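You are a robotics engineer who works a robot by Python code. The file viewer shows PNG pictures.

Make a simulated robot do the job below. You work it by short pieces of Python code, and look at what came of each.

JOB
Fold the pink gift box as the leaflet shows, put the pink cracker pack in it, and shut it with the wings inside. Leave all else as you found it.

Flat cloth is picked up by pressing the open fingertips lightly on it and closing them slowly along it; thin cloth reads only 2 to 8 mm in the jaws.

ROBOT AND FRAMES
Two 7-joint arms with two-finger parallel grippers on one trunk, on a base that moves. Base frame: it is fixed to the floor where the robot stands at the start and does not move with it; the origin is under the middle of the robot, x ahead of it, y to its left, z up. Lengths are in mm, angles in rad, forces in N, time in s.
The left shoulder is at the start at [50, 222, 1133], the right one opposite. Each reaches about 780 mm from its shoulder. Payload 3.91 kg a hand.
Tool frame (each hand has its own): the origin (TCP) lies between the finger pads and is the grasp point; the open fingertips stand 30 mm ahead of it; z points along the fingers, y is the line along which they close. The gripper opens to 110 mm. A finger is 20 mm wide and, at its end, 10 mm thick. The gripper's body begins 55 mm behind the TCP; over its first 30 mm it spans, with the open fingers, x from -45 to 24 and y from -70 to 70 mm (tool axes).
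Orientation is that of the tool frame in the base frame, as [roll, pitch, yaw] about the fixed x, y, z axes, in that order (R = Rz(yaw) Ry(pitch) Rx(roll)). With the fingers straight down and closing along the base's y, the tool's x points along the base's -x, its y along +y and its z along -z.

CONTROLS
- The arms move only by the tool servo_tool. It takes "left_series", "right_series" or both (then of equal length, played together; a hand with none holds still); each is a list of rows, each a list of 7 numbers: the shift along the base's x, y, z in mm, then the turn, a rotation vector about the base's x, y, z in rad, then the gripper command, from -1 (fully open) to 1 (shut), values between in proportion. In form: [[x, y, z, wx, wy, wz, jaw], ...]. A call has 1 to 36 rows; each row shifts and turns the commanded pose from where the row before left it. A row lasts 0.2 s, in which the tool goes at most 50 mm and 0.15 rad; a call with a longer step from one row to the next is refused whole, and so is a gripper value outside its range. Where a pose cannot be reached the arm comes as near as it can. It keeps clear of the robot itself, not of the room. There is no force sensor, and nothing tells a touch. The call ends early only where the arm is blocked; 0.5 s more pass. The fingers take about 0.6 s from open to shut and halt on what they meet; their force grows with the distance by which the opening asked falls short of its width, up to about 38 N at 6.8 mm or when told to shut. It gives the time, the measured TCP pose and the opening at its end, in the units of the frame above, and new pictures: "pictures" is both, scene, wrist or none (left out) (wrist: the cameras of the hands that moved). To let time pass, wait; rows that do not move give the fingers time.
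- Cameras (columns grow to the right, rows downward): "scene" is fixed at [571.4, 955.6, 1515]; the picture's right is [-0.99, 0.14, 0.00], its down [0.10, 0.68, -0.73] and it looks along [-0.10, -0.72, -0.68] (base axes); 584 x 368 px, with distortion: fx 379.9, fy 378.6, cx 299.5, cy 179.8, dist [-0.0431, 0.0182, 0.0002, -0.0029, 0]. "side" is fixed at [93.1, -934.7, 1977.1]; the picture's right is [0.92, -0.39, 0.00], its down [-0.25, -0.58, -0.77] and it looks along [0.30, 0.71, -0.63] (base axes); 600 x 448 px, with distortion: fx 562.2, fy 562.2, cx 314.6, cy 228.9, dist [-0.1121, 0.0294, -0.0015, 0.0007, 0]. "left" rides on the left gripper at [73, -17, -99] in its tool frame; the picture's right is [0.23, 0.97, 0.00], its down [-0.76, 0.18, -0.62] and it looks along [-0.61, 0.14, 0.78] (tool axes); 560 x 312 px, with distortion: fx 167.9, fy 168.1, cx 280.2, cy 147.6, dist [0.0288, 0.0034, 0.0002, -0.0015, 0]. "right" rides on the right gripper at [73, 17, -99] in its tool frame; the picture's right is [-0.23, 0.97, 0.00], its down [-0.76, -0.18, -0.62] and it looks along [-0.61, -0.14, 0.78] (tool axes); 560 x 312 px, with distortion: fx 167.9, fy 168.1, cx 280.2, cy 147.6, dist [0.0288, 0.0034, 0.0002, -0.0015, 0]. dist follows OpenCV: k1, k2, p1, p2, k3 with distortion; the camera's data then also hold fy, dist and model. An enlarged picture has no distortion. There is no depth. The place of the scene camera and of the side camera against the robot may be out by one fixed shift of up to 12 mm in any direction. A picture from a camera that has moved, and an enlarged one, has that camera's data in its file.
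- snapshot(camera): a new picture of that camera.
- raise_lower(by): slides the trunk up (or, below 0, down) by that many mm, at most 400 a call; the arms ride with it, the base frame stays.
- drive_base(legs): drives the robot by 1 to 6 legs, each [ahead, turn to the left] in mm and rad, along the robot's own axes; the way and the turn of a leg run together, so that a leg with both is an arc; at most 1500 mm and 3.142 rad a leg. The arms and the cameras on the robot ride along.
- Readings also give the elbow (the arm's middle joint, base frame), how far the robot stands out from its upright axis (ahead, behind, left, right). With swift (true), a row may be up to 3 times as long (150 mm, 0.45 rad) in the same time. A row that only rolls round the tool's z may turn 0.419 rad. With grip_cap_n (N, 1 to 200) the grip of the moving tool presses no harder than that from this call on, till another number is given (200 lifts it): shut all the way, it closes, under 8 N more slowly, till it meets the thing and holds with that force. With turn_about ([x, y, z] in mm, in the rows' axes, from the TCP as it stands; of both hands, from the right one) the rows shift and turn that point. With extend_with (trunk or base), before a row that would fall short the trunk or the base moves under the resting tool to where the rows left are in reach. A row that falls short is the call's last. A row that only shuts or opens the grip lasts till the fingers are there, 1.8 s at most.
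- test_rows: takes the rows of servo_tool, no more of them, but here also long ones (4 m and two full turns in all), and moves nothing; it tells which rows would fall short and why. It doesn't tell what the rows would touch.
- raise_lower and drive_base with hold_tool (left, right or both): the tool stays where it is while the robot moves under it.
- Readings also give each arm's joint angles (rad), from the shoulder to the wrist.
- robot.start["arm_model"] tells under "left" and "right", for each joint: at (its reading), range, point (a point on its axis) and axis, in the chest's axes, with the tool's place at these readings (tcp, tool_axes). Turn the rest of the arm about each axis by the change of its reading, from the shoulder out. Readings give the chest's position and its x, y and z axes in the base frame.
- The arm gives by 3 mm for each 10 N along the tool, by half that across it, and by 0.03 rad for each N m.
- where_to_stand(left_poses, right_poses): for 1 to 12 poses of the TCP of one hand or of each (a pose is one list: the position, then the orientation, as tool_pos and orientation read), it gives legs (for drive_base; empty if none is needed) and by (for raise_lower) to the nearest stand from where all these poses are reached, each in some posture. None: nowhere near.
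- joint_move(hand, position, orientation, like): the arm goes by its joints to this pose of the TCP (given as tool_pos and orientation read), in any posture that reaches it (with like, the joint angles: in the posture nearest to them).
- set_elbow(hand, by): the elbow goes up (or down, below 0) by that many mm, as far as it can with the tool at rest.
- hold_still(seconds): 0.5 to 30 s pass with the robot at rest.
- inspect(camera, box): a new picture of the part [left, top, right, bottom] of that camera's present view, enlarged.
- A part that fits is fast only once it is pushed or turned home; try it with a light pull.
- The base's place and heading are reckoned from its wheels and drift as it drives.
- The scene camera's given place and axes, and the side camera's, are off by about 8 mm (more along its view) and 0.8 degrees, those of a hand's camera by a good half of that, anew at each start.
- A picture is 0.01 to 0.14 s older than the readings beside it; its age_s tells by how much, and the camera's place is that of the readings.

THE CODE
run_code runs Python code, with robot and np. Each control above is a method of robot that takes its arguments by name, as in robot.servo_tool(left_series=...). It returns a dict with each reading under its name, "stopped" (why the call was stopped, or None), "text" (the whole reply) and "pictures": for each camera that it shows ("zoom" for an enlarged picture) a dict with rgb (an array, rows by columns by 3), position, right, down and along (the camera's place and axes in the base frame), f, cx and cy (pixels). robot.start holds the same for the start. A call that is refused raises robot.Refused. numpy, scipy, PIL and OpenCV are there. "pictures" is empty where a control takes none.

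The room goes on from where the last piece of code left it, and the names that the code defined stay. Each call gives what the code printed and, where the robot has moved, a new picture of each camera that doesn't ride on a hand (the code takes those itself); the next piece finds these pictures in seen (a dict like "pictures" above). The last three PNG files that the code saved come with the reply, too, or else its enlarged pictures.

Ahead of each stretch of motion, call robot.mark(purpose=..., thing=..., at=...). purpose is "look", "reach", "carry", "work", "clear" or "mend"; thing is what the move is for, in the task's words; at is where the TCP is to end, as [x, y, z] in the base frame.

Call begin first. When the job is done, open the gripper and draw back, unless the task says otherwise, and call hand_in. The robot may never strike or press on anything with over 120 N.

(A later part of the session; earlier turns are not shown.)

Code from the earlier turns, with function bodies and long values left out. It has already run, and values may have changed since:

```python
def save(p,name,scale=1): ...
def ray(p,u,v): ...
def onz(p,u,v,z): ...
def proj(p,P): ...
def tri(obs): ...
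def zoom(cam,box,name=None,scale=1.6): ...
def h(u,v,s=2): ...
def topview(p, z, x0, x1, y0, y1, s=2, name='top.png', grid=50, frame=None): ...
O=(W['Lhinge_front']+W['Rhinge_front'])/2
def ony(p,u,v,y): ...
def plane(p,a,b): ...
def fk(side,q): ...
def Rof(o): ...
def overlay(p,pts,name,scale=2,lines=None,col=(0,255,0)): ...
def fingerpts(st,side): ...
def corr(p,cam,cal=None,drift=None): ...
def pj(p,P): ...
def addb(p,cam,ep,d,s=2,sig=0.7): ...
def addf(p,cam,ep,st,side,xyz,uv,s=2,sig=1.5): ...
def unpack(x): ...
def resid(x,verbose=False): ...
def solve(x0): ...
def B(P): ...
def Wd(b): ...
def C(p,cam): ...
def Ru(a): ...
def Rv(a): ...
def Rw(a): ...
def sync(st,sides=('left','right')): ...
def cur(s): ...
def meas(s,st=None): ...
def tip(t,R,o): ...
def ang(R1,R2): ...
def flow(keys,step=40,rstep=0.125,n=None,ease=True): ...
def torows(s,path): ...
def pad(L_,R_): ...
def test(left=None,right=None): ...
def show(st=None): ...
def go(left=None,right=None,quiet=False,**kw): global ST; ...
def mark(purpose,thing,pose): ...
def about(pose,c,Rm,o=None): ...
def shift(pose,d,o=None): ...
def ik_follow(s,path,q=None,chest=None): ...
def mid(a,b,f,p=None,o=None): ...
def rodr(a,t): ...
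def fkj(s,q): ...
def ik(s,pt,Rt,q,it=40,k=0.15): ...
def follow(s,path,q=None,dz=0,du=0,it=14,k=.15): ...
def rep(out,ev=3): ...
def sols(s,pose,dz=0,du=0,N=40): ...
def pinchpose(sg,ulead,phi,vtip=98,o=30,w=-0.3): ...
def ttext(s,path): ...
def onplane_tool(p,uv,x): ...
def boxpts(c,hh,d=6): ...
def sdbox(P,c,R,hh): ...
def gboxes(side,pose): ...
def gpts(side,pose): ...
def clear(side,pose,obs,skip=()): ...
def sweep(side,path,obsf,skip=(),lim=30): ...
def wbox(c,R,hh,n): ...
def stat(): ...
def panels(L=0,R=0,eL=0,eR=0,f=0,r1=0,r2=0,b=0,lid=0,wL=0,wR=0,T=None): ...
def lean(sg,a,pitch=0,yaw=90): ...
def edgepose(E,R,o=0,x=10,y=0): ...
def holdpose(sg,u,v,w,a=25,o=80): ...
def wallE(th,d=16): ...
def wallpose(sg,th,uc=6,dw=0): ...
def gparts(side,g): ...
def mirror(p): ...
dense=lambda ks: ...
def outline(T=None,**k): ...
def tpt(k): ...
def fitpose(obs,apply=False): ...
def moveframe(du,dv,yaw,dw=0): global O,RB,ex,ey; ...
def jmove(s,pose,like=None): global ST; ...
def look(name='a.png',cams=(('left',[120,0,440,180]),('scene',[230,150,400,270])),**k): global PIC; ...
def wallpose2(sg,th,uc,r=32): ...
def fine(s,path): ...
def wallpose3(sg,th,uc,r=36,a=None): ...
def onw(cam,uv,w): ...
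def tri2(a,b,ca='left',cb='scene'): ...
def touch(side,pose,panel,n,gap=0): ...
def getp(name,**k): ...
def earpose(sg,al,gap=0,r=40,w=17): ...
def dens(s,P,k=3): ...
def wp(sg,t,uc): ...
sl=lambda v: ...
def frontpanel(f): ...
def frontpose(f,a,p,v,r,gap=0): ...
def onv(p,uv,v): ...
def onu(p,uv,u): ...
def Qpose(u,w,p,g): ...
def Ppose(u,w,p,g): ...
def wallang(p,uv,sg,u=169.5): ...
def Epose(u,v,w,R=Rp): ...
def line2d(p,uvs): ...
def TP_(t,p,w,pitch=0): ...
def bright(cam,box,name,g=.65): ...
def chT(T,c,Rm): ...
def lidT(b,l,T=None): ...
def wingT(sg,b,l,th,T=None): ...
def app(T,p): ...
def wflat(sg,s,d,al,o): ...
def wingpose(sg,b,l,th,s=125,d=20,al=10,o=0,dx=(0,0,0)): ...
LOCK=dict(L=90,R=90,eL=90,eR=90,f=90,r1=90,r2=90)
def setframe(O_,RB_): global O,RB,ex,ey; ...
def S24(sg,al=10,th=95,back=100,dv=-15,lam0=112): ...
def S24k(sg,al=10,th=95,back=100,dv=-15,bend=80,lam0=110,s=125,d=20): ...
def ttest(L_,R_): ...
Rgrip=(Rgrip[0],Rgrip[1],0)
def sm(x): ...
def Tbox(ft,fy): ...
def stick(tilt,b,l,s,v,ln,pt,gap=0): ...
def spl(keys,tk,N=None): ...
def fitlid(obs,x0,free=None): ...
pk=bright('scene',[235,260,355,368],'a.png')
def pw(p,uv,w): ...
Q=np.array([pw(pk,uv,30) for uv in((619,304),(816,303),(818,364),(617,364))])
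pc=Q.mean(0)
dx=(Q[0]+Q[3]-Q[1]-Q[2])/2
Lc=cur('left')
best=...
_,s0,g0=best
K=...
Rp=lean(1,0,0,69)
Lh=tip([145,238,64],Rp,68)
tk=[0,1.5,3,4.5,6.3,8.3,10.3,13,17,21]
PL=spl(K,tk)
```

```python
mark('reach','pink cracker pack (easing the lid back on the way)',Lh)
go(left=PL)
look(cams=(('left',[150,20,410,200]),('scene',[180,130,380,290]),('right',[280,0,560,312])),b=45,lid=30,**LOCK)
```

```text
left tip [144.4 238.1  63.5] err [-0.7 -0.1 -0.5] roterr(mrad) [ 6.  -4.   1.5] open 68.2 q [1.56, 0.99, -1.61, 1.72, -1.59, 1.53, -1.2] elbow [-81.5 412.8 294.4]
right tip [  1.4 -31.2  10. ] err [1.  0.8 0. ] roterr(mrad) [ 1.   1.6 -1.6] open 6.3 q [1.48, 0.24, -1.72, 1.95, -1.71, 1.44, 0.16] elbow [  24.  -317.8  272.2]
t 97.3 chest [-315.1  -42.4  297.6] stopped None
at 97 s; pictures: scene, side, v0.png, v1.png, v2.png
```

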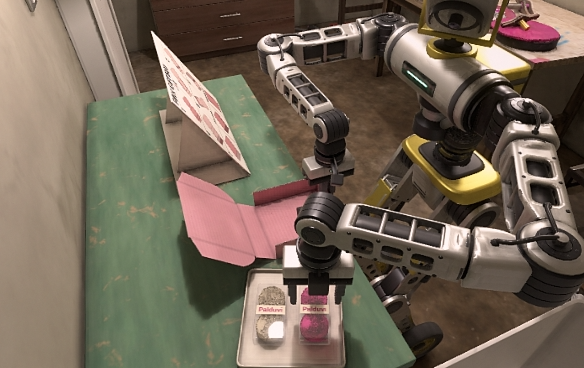

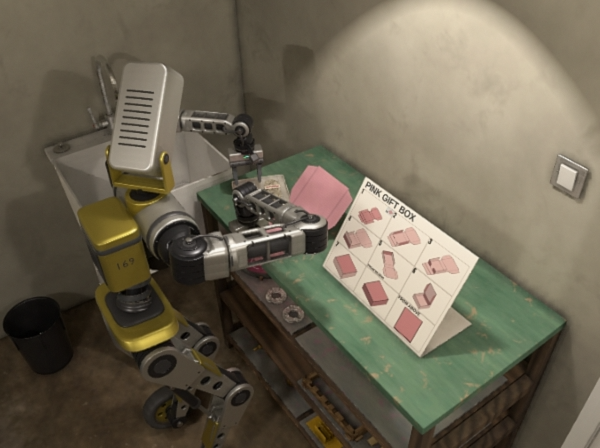

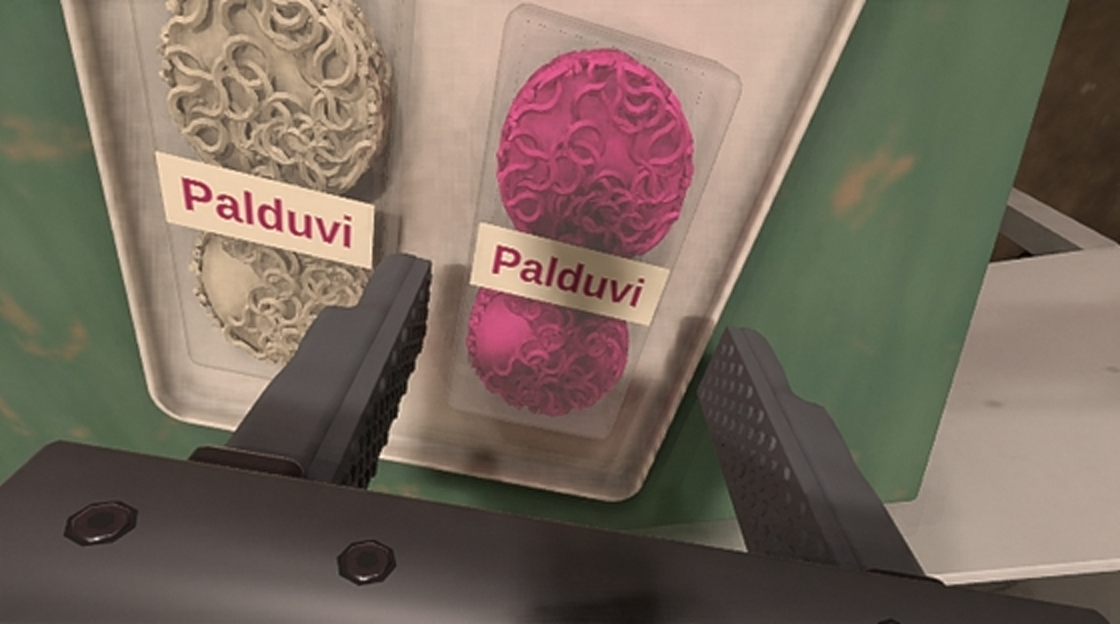

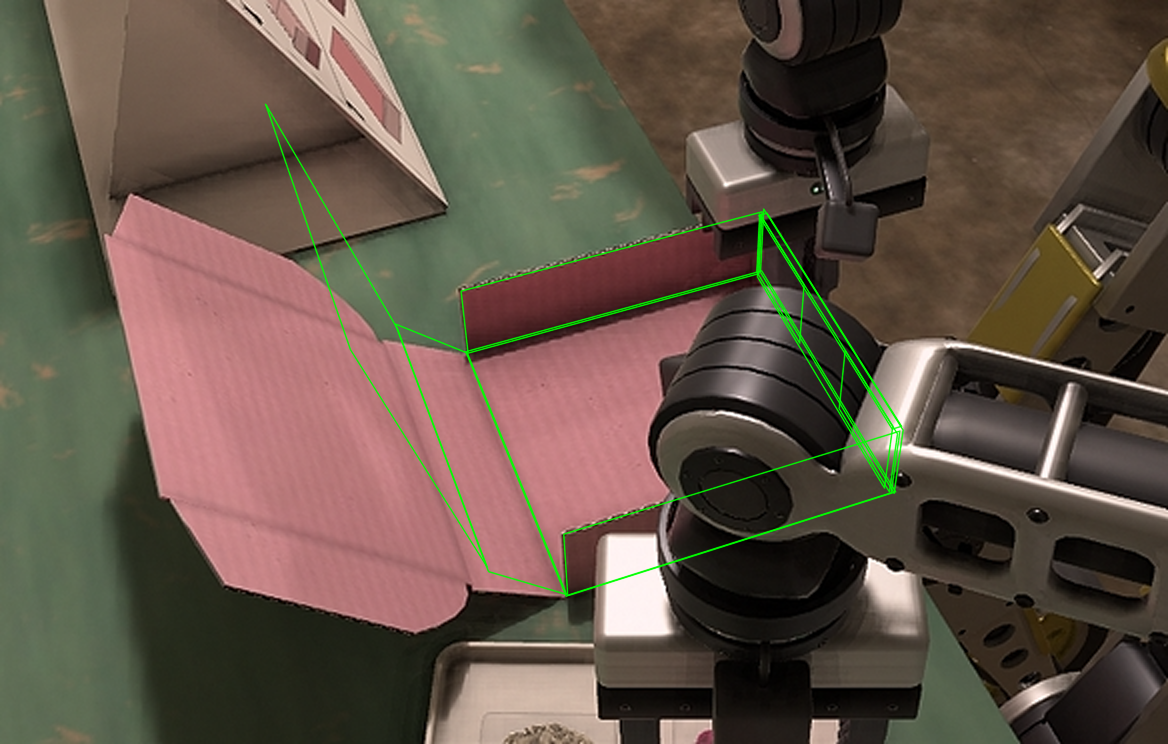

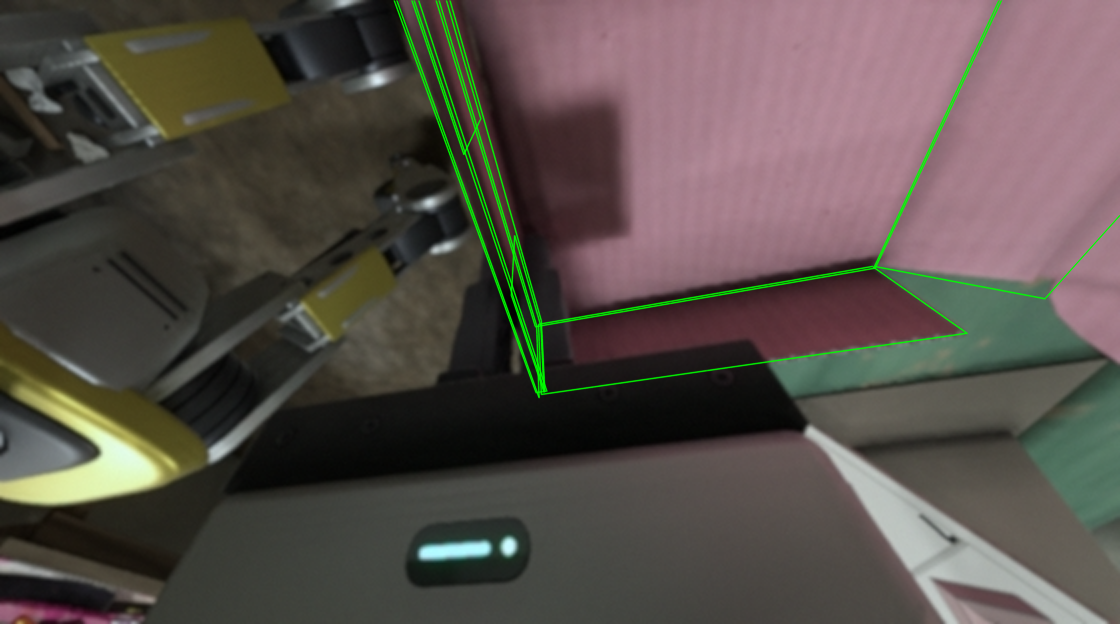

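```python
x=fitlid([('scene',[388,-80.3,0],(106,236),0),('scene',[388,80.3,0],(160,497),0),('scene',[221,-83,0],(383,341),0),('scene',[221,83,0],(470,587),0),('right',[221,-83,0],(1046,282),0),('scene',[366,-120,0],(130,195),-1),('scene',[366,120,0],(224,585),1),('scene',[269,120,0],(415,632),1)],(25,10,0,0),[0,1,2,3])
for uv,v in(((106,236),-80.3),((160,497),80.3),((383,341),-83),((470,587),83)): print(onv(PIC['scene'],uv,v).round(1))
PIC['pk']=pk
Q=[]
for a,b in(((480,222),(619,304)),((670,269),(816,303)),((649,325),(818,364)),((470,282),(617,364))):
    X,e=tri2(a,b,'left','pk'); Q.append(X); print(X.round(1),np.round(e,1))
Q=np.array(Q); pc=Q.mean(0); dx=(Q[0]+Q[3]-Q[1]-Q[2])/2; print(pc,np.degrees(np.arctan2(dx[1],dx[0])),np.linalg.norm(dx))
print([onw('left',uv,pc[2]).round(1).tolist() for uv in((511,2),(745,72),(608,440),(448,410))])
print('rim',[onw('left',uv,14).round(1).tolist() for uv in((858,0),(740,250),(640,475))])
```

```text
b,l,thL,thR,du,dv,yaw [31.5, 13.3, 0.5, 0.7, 0.0, 0.0, 0.0] res [-2.6, -1.3, -1.0, -0.7, -0.1, -0.7, 1.9, 0.6, -3.5, -0.5, 0.1, 0.1, 0.2, 0.1, 0.3, 0.3]
[329.6 -80.3 141.7]
[330.9  80.3 142.9]
[213.  -83.   25.2]
[214.7  83.   28. ]
[166.7 219.9  29.2] [0.2 0.2]
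[116.1 239.7  30.2] [0.2 0.2]
[122.9 256.3  30.3] [0. 0.]
[173.5 236.2  29.1] [0.3 0.3]
[144.8 238.1  29.7] -21.57128404705847 54.373561137718056
[[149.2, 174.4, 29.7], [98.0, 194.7, 29.7], [139.0, 299.0, 29.7], [190.9, 279.2, 29.7]]
rim [[68.5, 185.8, 14.0], [93.2, 243.6, 14.0], [128.2, 331.2, 14.0]]
at 97 s; pictures: none, as the robot has not moved
```

```python
REST=dict(b=31.5,lid=13.3)
Rh=cur('right')
def packgrip(c,az,ln,o,wt=10):
    R=Rw(az)@lean(1,ln); return tip(np.array([c[0],c[1],wt])+Rw(az)@np.array([0,-5,0]),R,o)
for ln in (22,30,38):
    for u in (105,115,124):
        p=packgrip((u,0),0,ln,68); print(ln,u,{k:v for k,v in clear('left',p,panels(**REST,**LOCK)+gboxes('right',Rh)).items() if v[0]<45})
Lg=packgrip(pc,-21.4,32,66); rep(follow('left',flow([cur('left'),Lg])),2)
# catch of the left wing from above
Rup=wingpose(1,47,41,0)[1]; print(np.round(Rup,2))
Lcatch=tip([278,100,105],Rup,110)
rep(follow('left',flow([cur('left'),shift(Lcatch,[-15,0,60]),Lcatch,wingpose(1,47,41,0)])),2)
print(ttext('left',[shift(Lcatch,[-5,0,50]),Lcatch,wingpose(1,47,41,0)]))
```

```text
22 105 {'base': (6.3, 'l.tip', 'base'), 'wallL': (35.2, 'l.box', 'wallL'), 'back': (22.0, 'l.tip', 'back'), 'r': (1.5, 'l.body', 'r.cam')}
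22 115 {'base': (6.3, 'l.tip', 'base'), 'wallL': (35.2, 'l.box', 'wallL'), 'back': (12.8, 'l.tip', 'back'), 'r': (10.7, 'l.body', 'r.body')}
22 124 {'base': (6.3, 'l.tip', 'base'), 'wallL': (35.2, 'l.box', 'wallL'), 'back': (6.5, 'l.tip', 'back'), 'lid': (42.1, 'l.finger', 'lid'), 'r': (10.7, 'l.body', 'r.body')}
30 105 {'base': (5.0, 'l.tip', 'base'), 'wallL': (22.2, 'l.box', 'wallL'), 'rim': (44.5, 'l.body', 'rim'), 'inner': (44.2, 'l.body', 'inner'), 'back': (21.7, 'l.tip', 'back'), 'r': (1.5, 'l.body', 'r.cam')}
30 115 {'base': (5.0, 'l.tip', 'base'), 'wallL': (22.2, 'l.box', 'wallL'), 'back': (12.2, 'l.tip', 'back'), 'r': (11.5, 'l.body', 'r.cam')}
30 124 {'base': (5.0, 'l.tip', 'base'), 'wallL': (22.2, 'l.box', 'wallL'), 'back': (5.5, 'l.tip', 'back'), 'lid': (42.0, 'l.finger', 'lid'), 'r': (20.5, 'l.body', 'r.cam')}
38 105 {'base': (3.8, 'l.tip', 'base'), 'wallL': (10.5, 'l.box', 'wallL'), 'earL': (43.1, 'l.body', 'earL'), 'outer': (44.6, 'l.body', 'outer'), 'rim': (40.4, 'l.body', 'rim'), 'inner': (39.9, 'l.body', 'inner'), 'back': (21.5, 'l.tip', 'back'), 'r': (1.5, 'l.body', 'r.cam')}
38 115 {'base': (3.8, 'l.tip', 'base'), 'wallL': (10.5, 'l.box', 'wallL'), 'back': (11.8, 'l.tip', 'back'), 'r': (11.5, 'l.body', 'r.cam')}
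38 124 {'base': (3.8, 'l.tip', 'base'), 'wallL': (10.5, 'l.box', 'wallL'), 'back': (4.5, 'l.tip', 'back'), 'lid': (42.0, 'l.finger', 'lid'), 'r': (20.5, 'l.body', 'r.cam')}
0 [1.56, 1.0, -1.62, 1.69, -1.53, 1.49, -1.25] err 0.0 elbow [-84.4 417.6 295. ] margin 0.51
2 [1.48, 1.02, -1.6, 1.55, -1.34, 1.42, -1.44] err 0.0 elbow [-90.  421.2 280.8] margin 0.59
4 [1.37, 1.0, -1.57, 1.36, -1.13, 1.41, -1.66] err 0.0 elbow [-88.5 418.1 262.1] margin 0.6
5 [1.34, 0.99, -1.56, 1.31, -1.08, 1.42, -1.71] err 0.0 elbow [-86.9 416.  256.9] margin 0.59
[[ 0.  -1.  -0. ]
 [-1.   0.  -0.2]
 [ 0.2  0.  -1. ]]
0 [1.62, 0.93, -1.63, 1.67, -1.53, 1.55, -1.17] err 0.0 elbow [-68.7 404.7 307. ] margin 0.46
2 [1.76, 0.71, -1.68, 1.43, -1.37, 1.58, -1.08] err 0.0 elbow [-27.8 356.2 341.6] margin 0.43
4 [1.83, 0.53, -1.75, 1.2, -1.25, 1.56, -1.05] err 0.0 elbow [ -4.  310.6 362.4] margin 0.44
6 [1.84, 0.4, -1.81, 1.0, -1.15, 1.55, -1.04] err 0.0 elbow [  8.9 276.9 368.5] margin 0.46
8 [1.8, 0.34, -1.86, 0.87, -1.1, 1.5, -1.08] err 0.0 elbow [ 17.3 259.  356.6] margin 0.51
10 [1.75, 0.34, -1.89, 0.87, -1.1, 1.43, -1.09] err 0.0 elbow [ 19.9 259.2 342.5] margin 0.57
12 [1.87, 0.49, -1.9, 1.21, -1.1, 1.42, -0.91] err 0.0 elbow [ -2.6 302.1 372.5] margin 0.59
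13 [1.93, 0.53, -1.9, 1.31, -1.08, 1.43, -0.86] err 0.0 elbow [-12.3 313.6 384.9] margin 0.57
every row is in reach
at 97 s; pictures: scene, side
```

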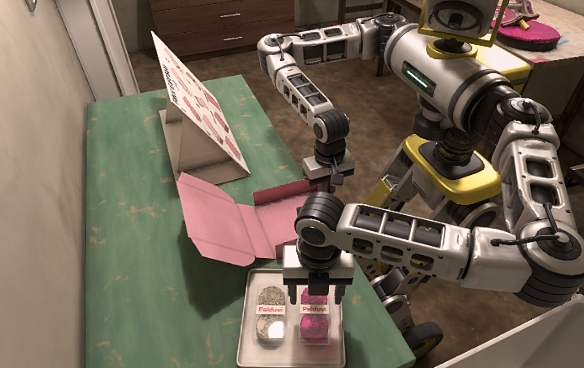

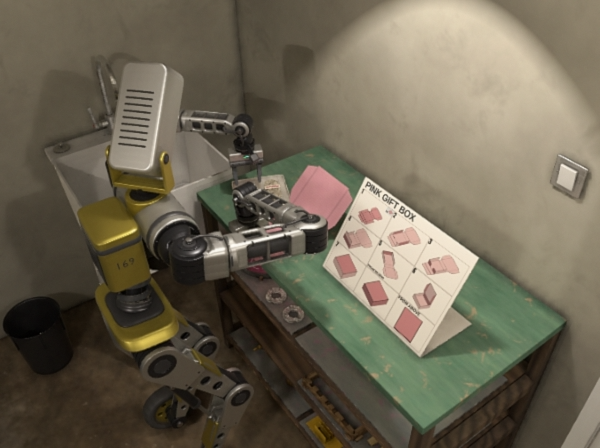

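```python
Lg=packgrip(pc,-21.4,30,66)
a=cur('left'); ta=a[0]+30*a[1][:,2]; tg=Lg[0]+30*Lg[1][:,2]
P=[]
for f,g in((.12,.2),(.35,.47),(.62,.73),(.87,.93),(1,1)):
    m=mid(a,Lg,g); P.append(tip(ta+(tg-ta)*f,m[1],66))
sweep('left',P,stat()[:1]+panels(**REST,**LOCK),lim=40)
mark('reach','pink cracker pack',Lg)
go(left=P+[shift(Lg,[0,0,0],0)],grip_cap_n=10)
bright('left',[150,20,410,200],'a.png',.9); bright('scene',[230,250,360,368],'b.png',.8); 0
```

```text
left {'table': (6.9, 'l.tip', 'table', 4)}
left tip [143.2 233.5  10.3] err [0.1 0.3 0.3] roterr(mrad) [-4.  -3.6  0.3] open 57.6 q [1.32, 1.0, -1.5, 1.35, -1.14, 1.44, -1.67] elbow [-89.5 416.8 249.9]
right tip [  1.4 -31.2  10. ] err [1.  0.8 0. ] roterr(mrad) [ 1.   1.6 -1.6] open 6.3 q [1.5, 0.24, -1.71, 1.96, -1.7, 1.45, 0.16] elbow [  25.7 -317.3  267.4]
t 99.8 chest [-315.5  -43.   290.3] stopped None
at 100 s; pictures: scene, side, a.png, b.png
```

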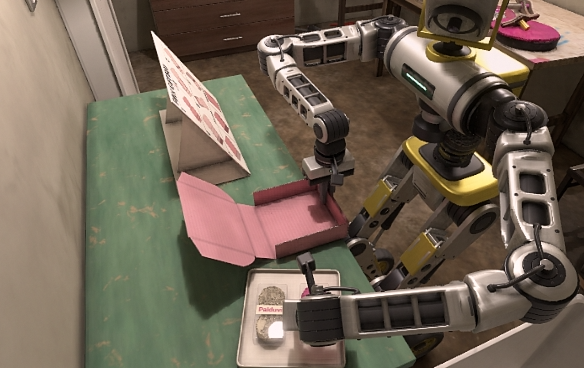

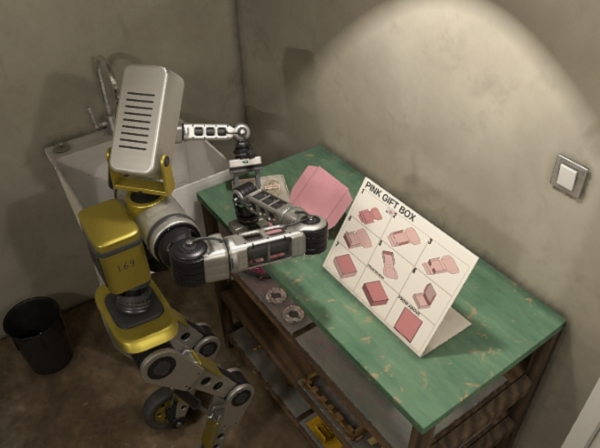

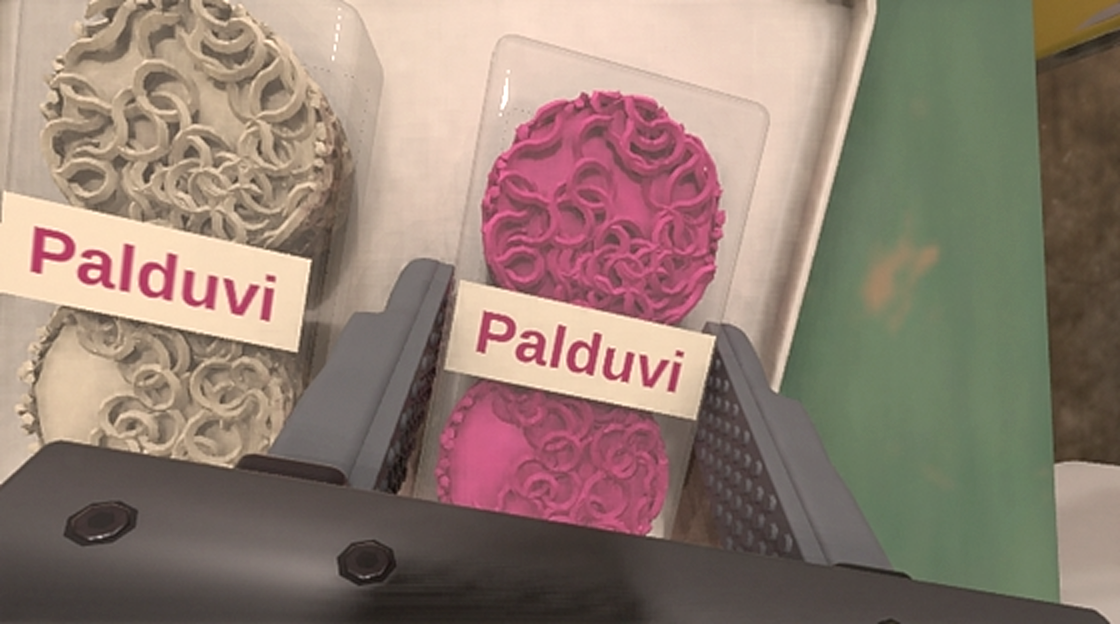

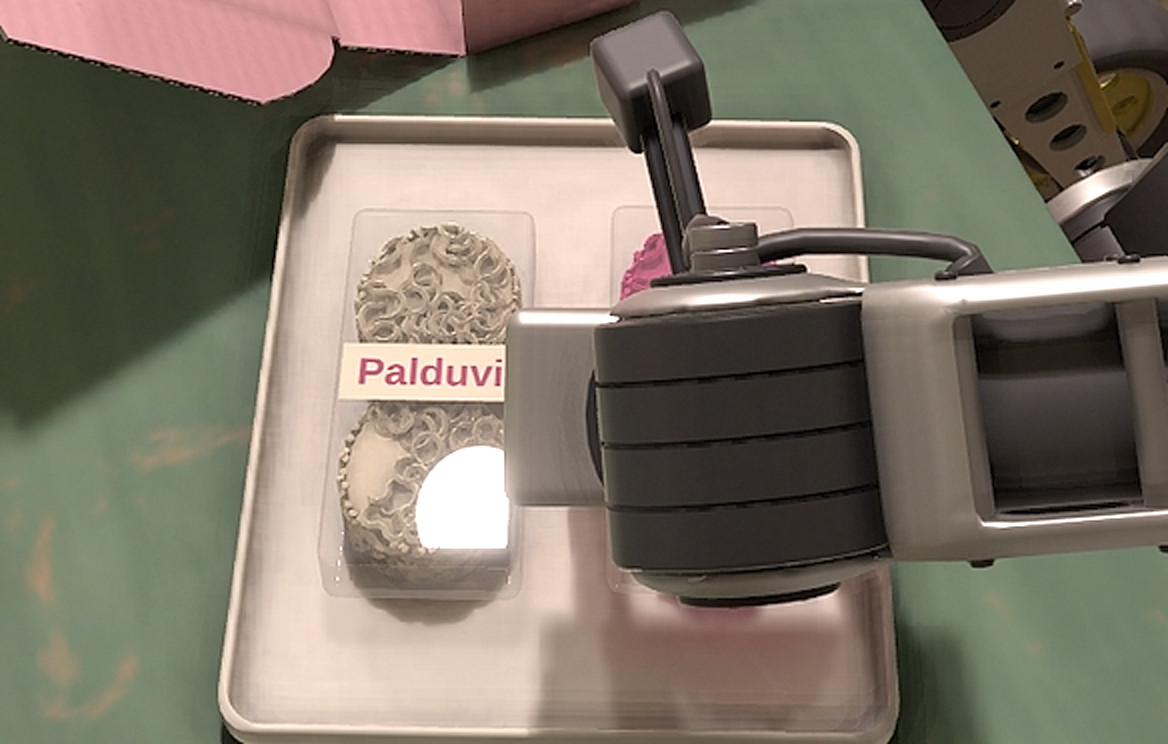

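```python
a=cur('left'); Lp=packgrip((123,0),0,30,0)
K=[a,packgrip((144,232),-20,30,0,45),packgrip((138,160),-11,30,0,76),packgrip((129,50),-2,30,0,76),packgrip((124,6),0,30,0,52),packgrip((123,0),0,30,0,16),Lp]
P=spl(K,[0,2,4.3,7,9,11,12])
def packbox(p):
    T=(p[0]-p[1]@Lp[1].T@Lp[0],p[1]@Lp[1].T); return (T[0]+T[1]@np.array([123,0,15.]),T[1],np.array([30,59,15.]),'pack')
D=dens('left',P,3); best={}
for i,p in enumerate(D):
    c,R,hh,_=packbox(p); X=c+boxpts(np.zeros(3),hh,5)@R.T
    for c2,R2,h2,m in panels(**REST,**LOCK)+gboxes('right',Rh):
        x=sdbox(X,c2,R2,h2).min()
        if x<best.get(m,(25,))[0]: best[m]=(round(float(x),1),i)
print(best); sweep('left',[(p[0],p[1],58) for p in D],panels(**REST,**LOCK)+gboxes('right',Rh))
print([round(float(np.linalg.norm(b[0]-a_[0]))) for a_,b in zip([a]+P,P)],ttext('left',P))
```

```text
{'wallL': (9.4, 24), 'base': (-0.0, 35), 'back': (17.1, 35), 'wallR': (24.2, 32)}
left {'base': (5.0, 'l.tip', 'base', 35), 'wallL': (22.2, 'l.box', 'wallL', 35), 'back': (9.6, 'l.tip', 'back', 35), 'r': (19.5, 'l.body', 'r.cam', 32)}
[19, 17, 28, 41, 39, 45, 37, 29, 23, 20, 17, 6] every row is in reach
at 100 s; pictures: scene, side
```

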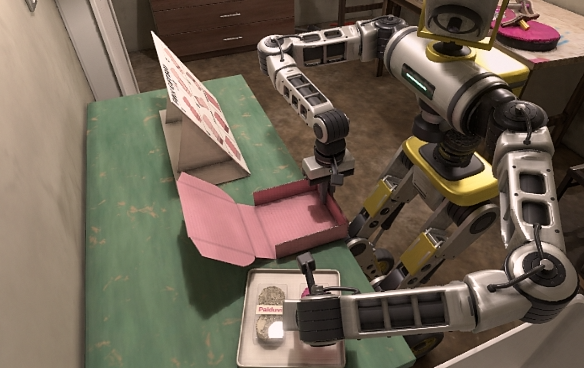

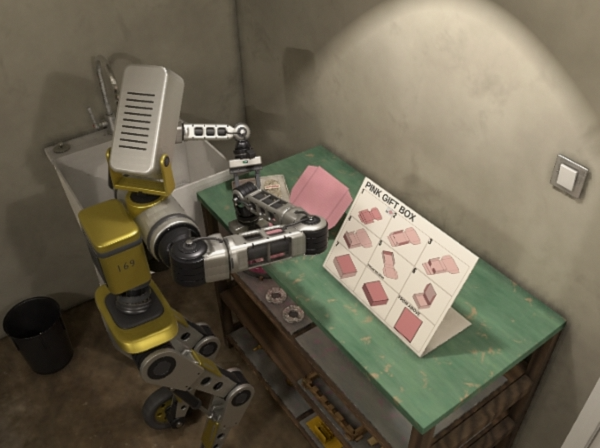

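```python
K=[a,packgrip((144,232),-20,30,0,45),packgrip((138,160),-11,30,0,78),packgrip((129,46),-2,30,0,79),packgrip((124,2),0,30,0,56),packgrip((123,0),0,30,0,17),Lp]
P=fine('left',spl(K,[0,2,4.3,7,9,11,12]))
mark('carry','pink cracker pack into the gift box',Lp)
go(left=P)
bright('left',[100,0,460,220],'a.png',.8); bright('scene',[230,150,380,270],'b.png',.8); 0
```

```text
left tip [121.9  -4.1   8.4] err [-1.1  1.  -1.6] roterr(mrad) [-4.4 -0.5  0.3] open 57.6 q [1.37, 0.69, -1.61, 1.76, -1.48, 0.98, -0.58] elbow [-27.1 348.9 240.3]
right tip [  1.1 -31.3   9.7] err [ 0.6  0.7 -0.3] roterr(mrad) [ 1.   1.6 -1.6] open 6.3 q [1.5, 0.24, -1.7, 1.96, -1.69, 1.46, 0.16] elbow [  27.3 -317.6  264.8]
t 102.7 chest [-315.   -41.8  289. ] stopped None
at 103 s; pictures: scene, side, a.png, b.png
```

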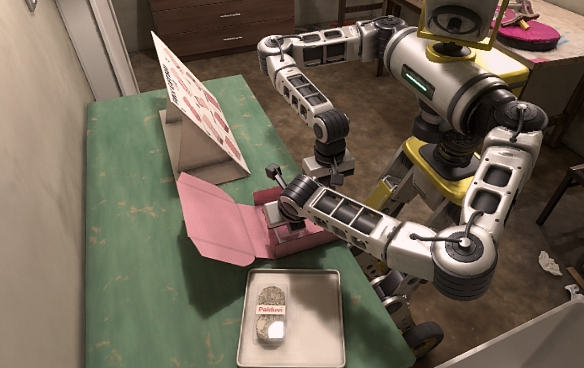

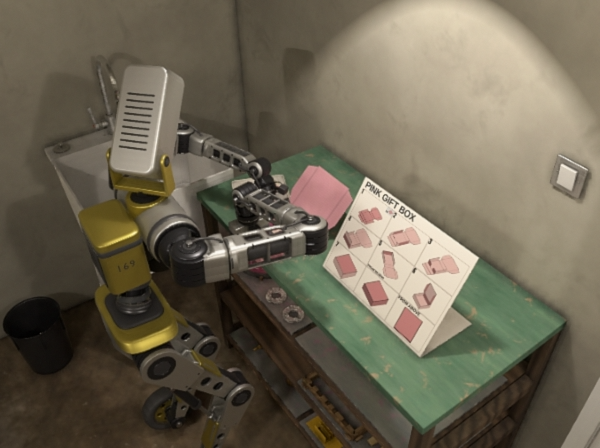

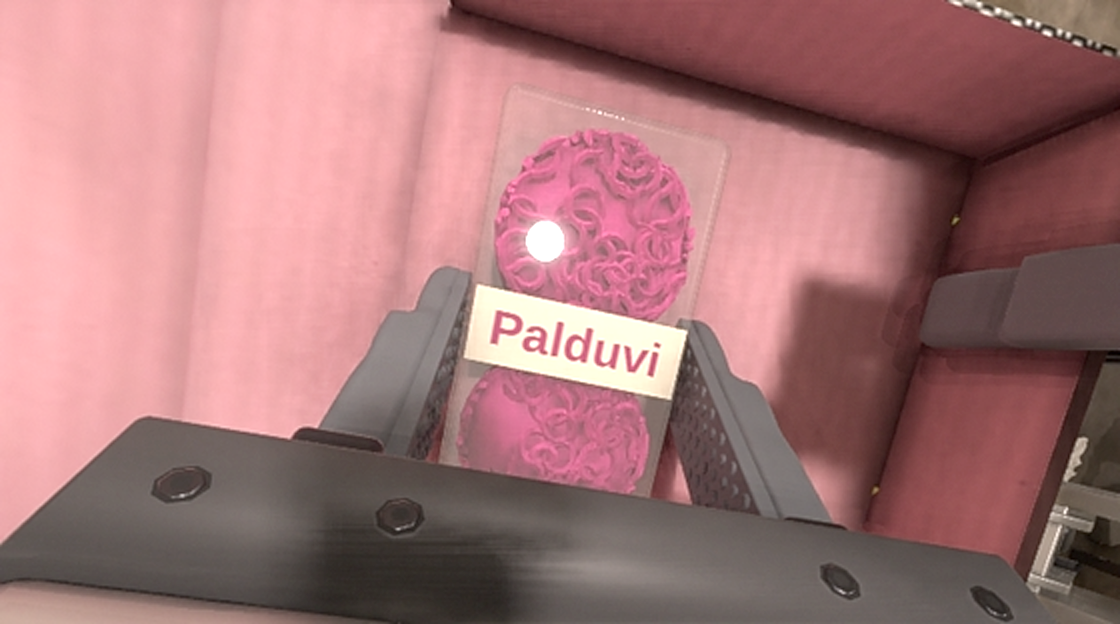

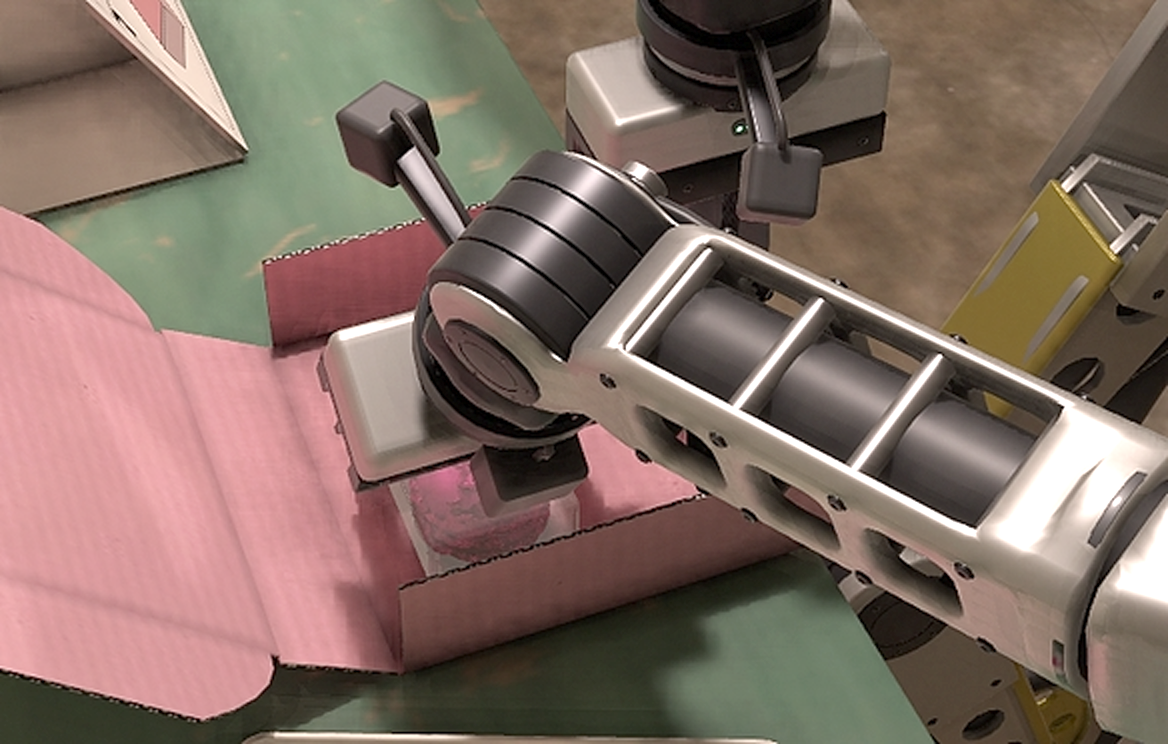

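```python
look(cams=(('scene',[160,150,300,280]),),**REST,**LOCK)
a=cur('left'); ao=(a[0],a[1],69)
Rup=wingpose(1,52,36,0)[1]
Lcatch=tip([274,100,102],Rup,110)
K=[ao,tip([123,4,44],lean(1,29),70),tip([160,42,118],lean(1,21),86),tip([235,88,165],lean(1,13),106),tip([270,100,150],Rup,110),Lcatch]
P=fine('left',spl(K,[0,1.7,4.3,7,9,11]))
def wingpts(sg,b,l,th,T=None):
    Tw=wingT(sg,b,l,th,T); o=np.array([(4,0),(9,14),(20,27),(34,36),(48,40),(145,40),(161.5,0),(4,0)],float)
    X=np.vstack([np.linspace(p,q,14) for p,q in zip(o[:-1],o[1:])]); return Tw[0]+np.c_[221+X[:,0],sg*(80+X[:,1]),-.75+0*X[:,0]]@Tw[1].T
def wclear(side,pose,X): 
    return min((round(float(sdbox(X,c,R,hh).min()),1),n) for c,R,hh,n in gboxes(side,pose))
D=dens('left',[ao]+P,3); X=wingpts(1,31.5,13.5,0)
print(min(wclear('left',p,X) for p in D[3:]))
sweep('left',D[3:],panels(**REST,**LOCK)+gboxes('right',Rh)+[packbox(Lp)])
print([round(float(np.linalg.norm(b[0]-a_[0]))) for a_,b in zip([a]+P,P)],ttext('left',P))
```

```text
(2.1, 'l.tip')
left {'base': (11.2, 'l.tip', 'base', 0), 'wallL': (28.6, 'l.box', 'wallL', 0), 'back': (11.0, 'l.tip', 'back', 0), 'lid': (10.2, 'l.tip', 'lid', 27), 'wingL': (3.5, 'l.tip', 'wingL', 28), 'r': (19.5, 'l.body', 'r.cam', 0), 'pack': (4.5, 'l.tip', 'pack', 0)}
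[19, 24, 35, 39, 36, 42, 32, 24, 17, 19, 29] every row is in reach
at 103 s; pictures: scene, side, v0.png
```

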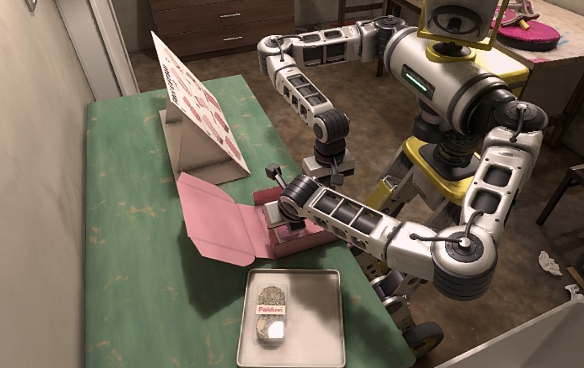

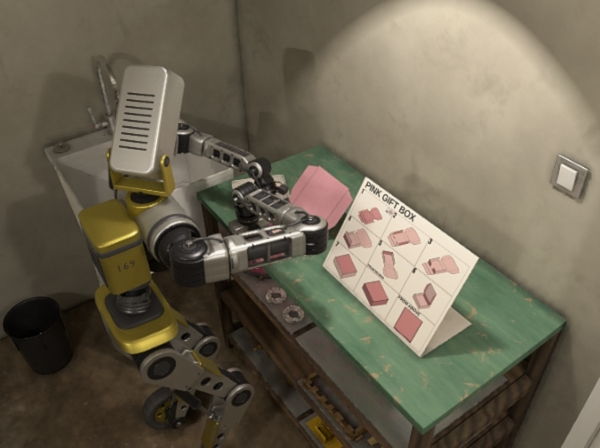

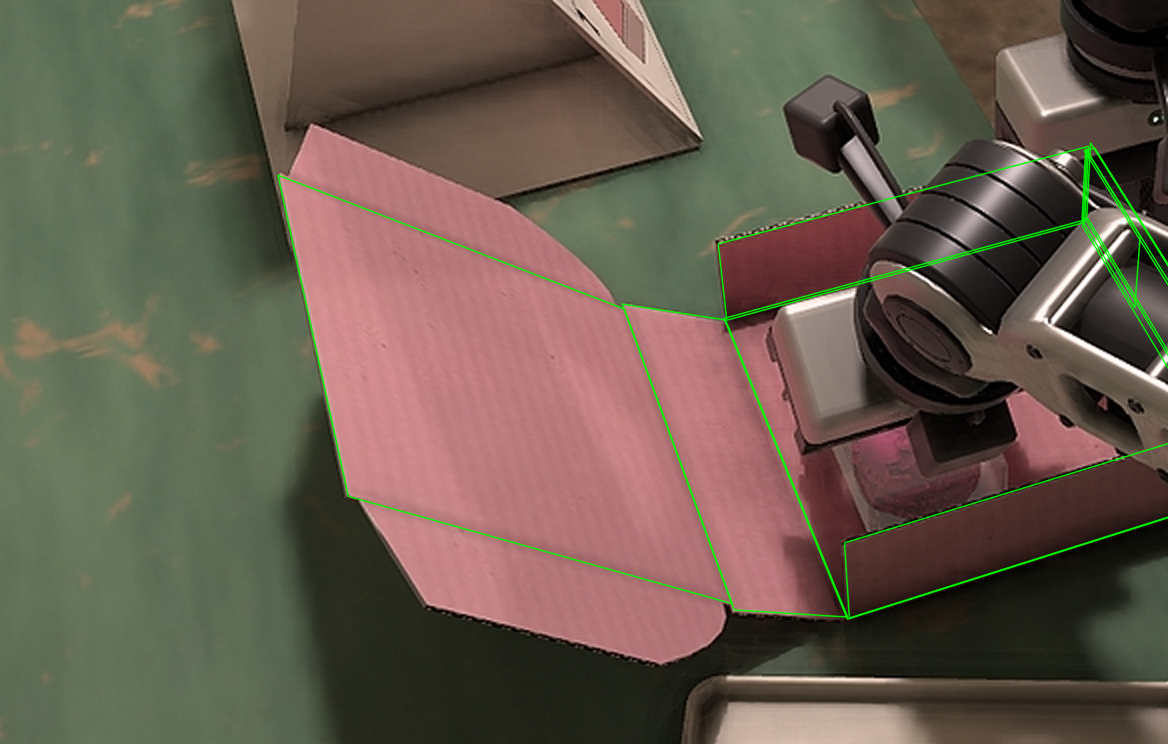

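```python
Lcatch=tip([278,101,103],Rup,110)
K=[ao,tip([123,4,44],lean(1,29),70),tip([163,44,120],lean(1,21),90),tip([244,92,170],lean(1,13),110),tip([280,105,150],Rup,110),Lcatch]
P=fine('left',spl(K,[0,1.7,4.3,7,9,12]))
D=dens('left',[ao]+P,3); c=min(wclear('left',p,X) for p in D[3:]); t=ttext('left',P); print(c,t)
sweep('left',D[3:],panels(**REST,**LOCK)+gboxes('right',Rh)+[packbox(Lp)],lim=15)
if c[0]>5 and 'every' in t:
    mark('clear','pink cracker pack',ao); go(left=[ao],quiet=True)
    mark('reach','left wing of the lid',Lcatch); go(left=P)
    look(cams=(('left',[100,0,460,260]),('scene',[140,130,340,290])),**REST,**LOCK)
```

```text
(10.5, 'l.finger') every row is in reach
left {'base': (11.2, 'l.tip', 'base', 0), 'back': (11.0, 'l.tip', 'back', 0), 'wingL': (10.7, 'l.finger', 'wingL', 35), 'pack': (4.5, 'l.tip', 'pack', 0)}
left tip [277.6 101.4 101.9] err [-0.4  0.4 -1.1] roterr(mrad) [1.4 2.1 0.5] open 109.9 q [1.64, 0.35, -1.6, 0.84, -1.35, 1.56, -1.07] elbow [ 21.7 259.  309.7]
right tip [  1.1 -31.3   9.7] err [ 0.6  0.7 -0.3] roterr(mrad) [1.  1.6 0.4] open 6.3 q [1.5, 0.24, -1.7, 1.96, -1.69, 1.46, 0.16] elbow [  27.3 -317.6  264.8]
t 105.8 chest [-316.1  -41.7  288.8] stopped None
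at 106 s; pictures: scene, side, v0.png, v1.png
```

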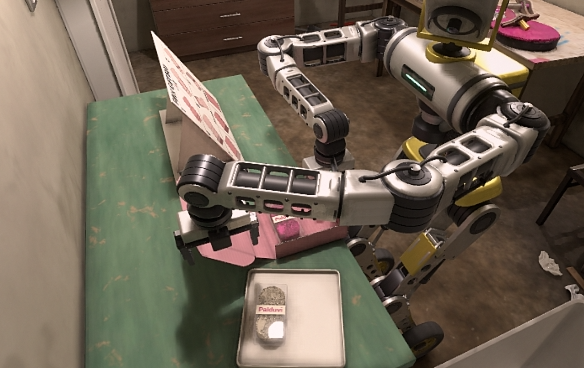

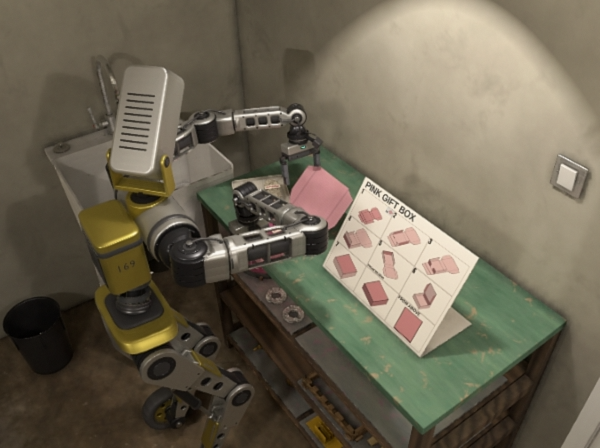

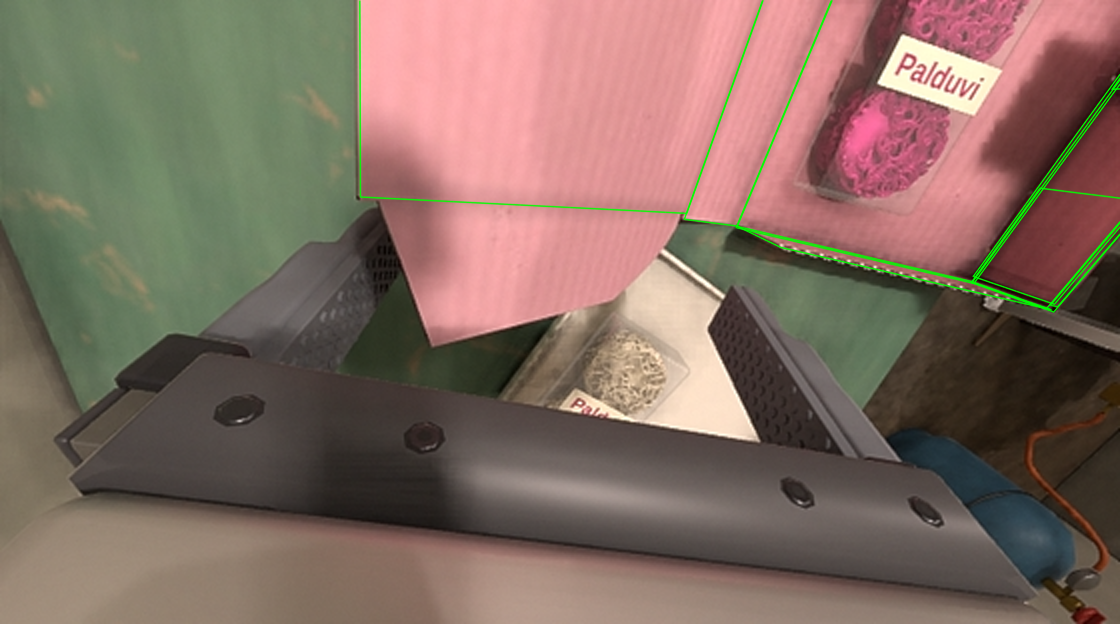

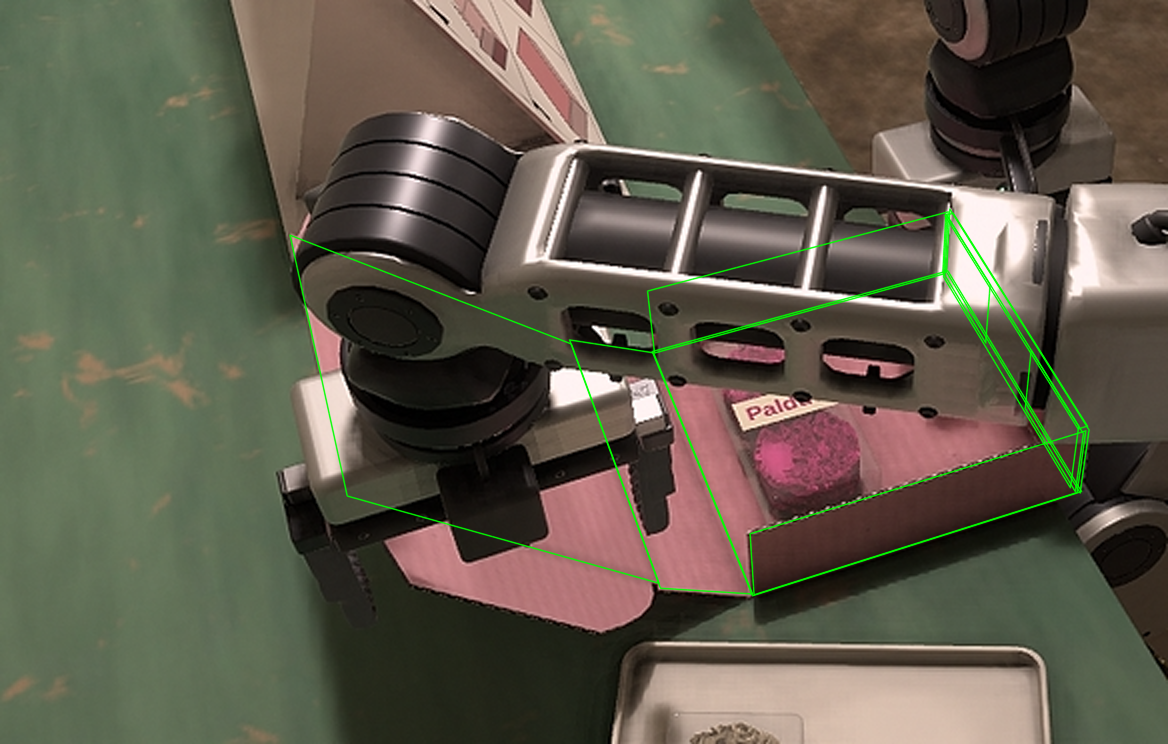

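```python
def catch(f,o,ov):
    b=31.5+20.5*f; l=13.3+22.7*f; T=lidT(b,l); E=T[0]+T[1]@np.array([221+155,100,-1.5])
    up=np.array([np.cos(np.radians(88)),0,np.sin(np.radians(88))]); n_=np.array([-up[2],0,up[0]])
    return tip(E-ov*up+n_*max(o/2,.75),Rup,o)
Lpin=wingpose(1,52,36,0)
P=[catch(0,98,33)]+[catch(f,o,ov) for f,o,ov in((.08,90,33),(.21,79,32.5),(.36,67,32),(.52,55,31.5),(.68,43,31),(.83,32,30.5),(.95,22,30),(1,12,30))]+[Lpin]
for p in P: print(np.round(p[0]+30*p[1][:,2],1),p[2])
t=ttext('left',P); print(t)
if 'every' in t:
    mark('work','lid of the gift box, raise it by its left wing',Lpin); go(left=P+[Lpin],grip_cap_n=20)
    look(cams=(('left',[100,0,460,260]),('scene',[160,130,360,290]),('right',[280,0,560,312])),b=52,lid=36,**LOCK)
```

```text
[273.9 100.  103.1] 98
[270.4 100.  110.6] 90
[262.8 100.  122.4] 79
[252.5 100.  134.5] 67
[239.9 100.  145.3] 55
[226.4 100.  153.9] 43
[212.8 100.  160. ] 32
[202.2 100.  163.4] 22
[200.7 100.  164.2] 12
[206. 100. 164.] 0
every row is in reach
left tip [205.6 101.1 164.5] err [-0.4  1.1  0.5] roterr(mrad) [-1.6 -0.8 -2. ] open 47.8 q [1.76, 0.57, -1.58, 1.32, -1.29, 1.6, -0.79] elbow [ -6.8 321.3 338.5]
right tip [  1.  -31.3   9.6] err [ 0.5  0.7 -0.4] roterr(mrad) [ 1.   1.6 -1.6] open 6.3 q [1.5, 0.24, -1.71, 1.96, -1.7, 1.45, 0.16] elbow [  28.  -317.5  264.9]
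t 108.5 chest [-315.5  -42.9  291.2] stopped None
at 110 s; pictures: scene, side, v0.png, v1.png, v2.png
```

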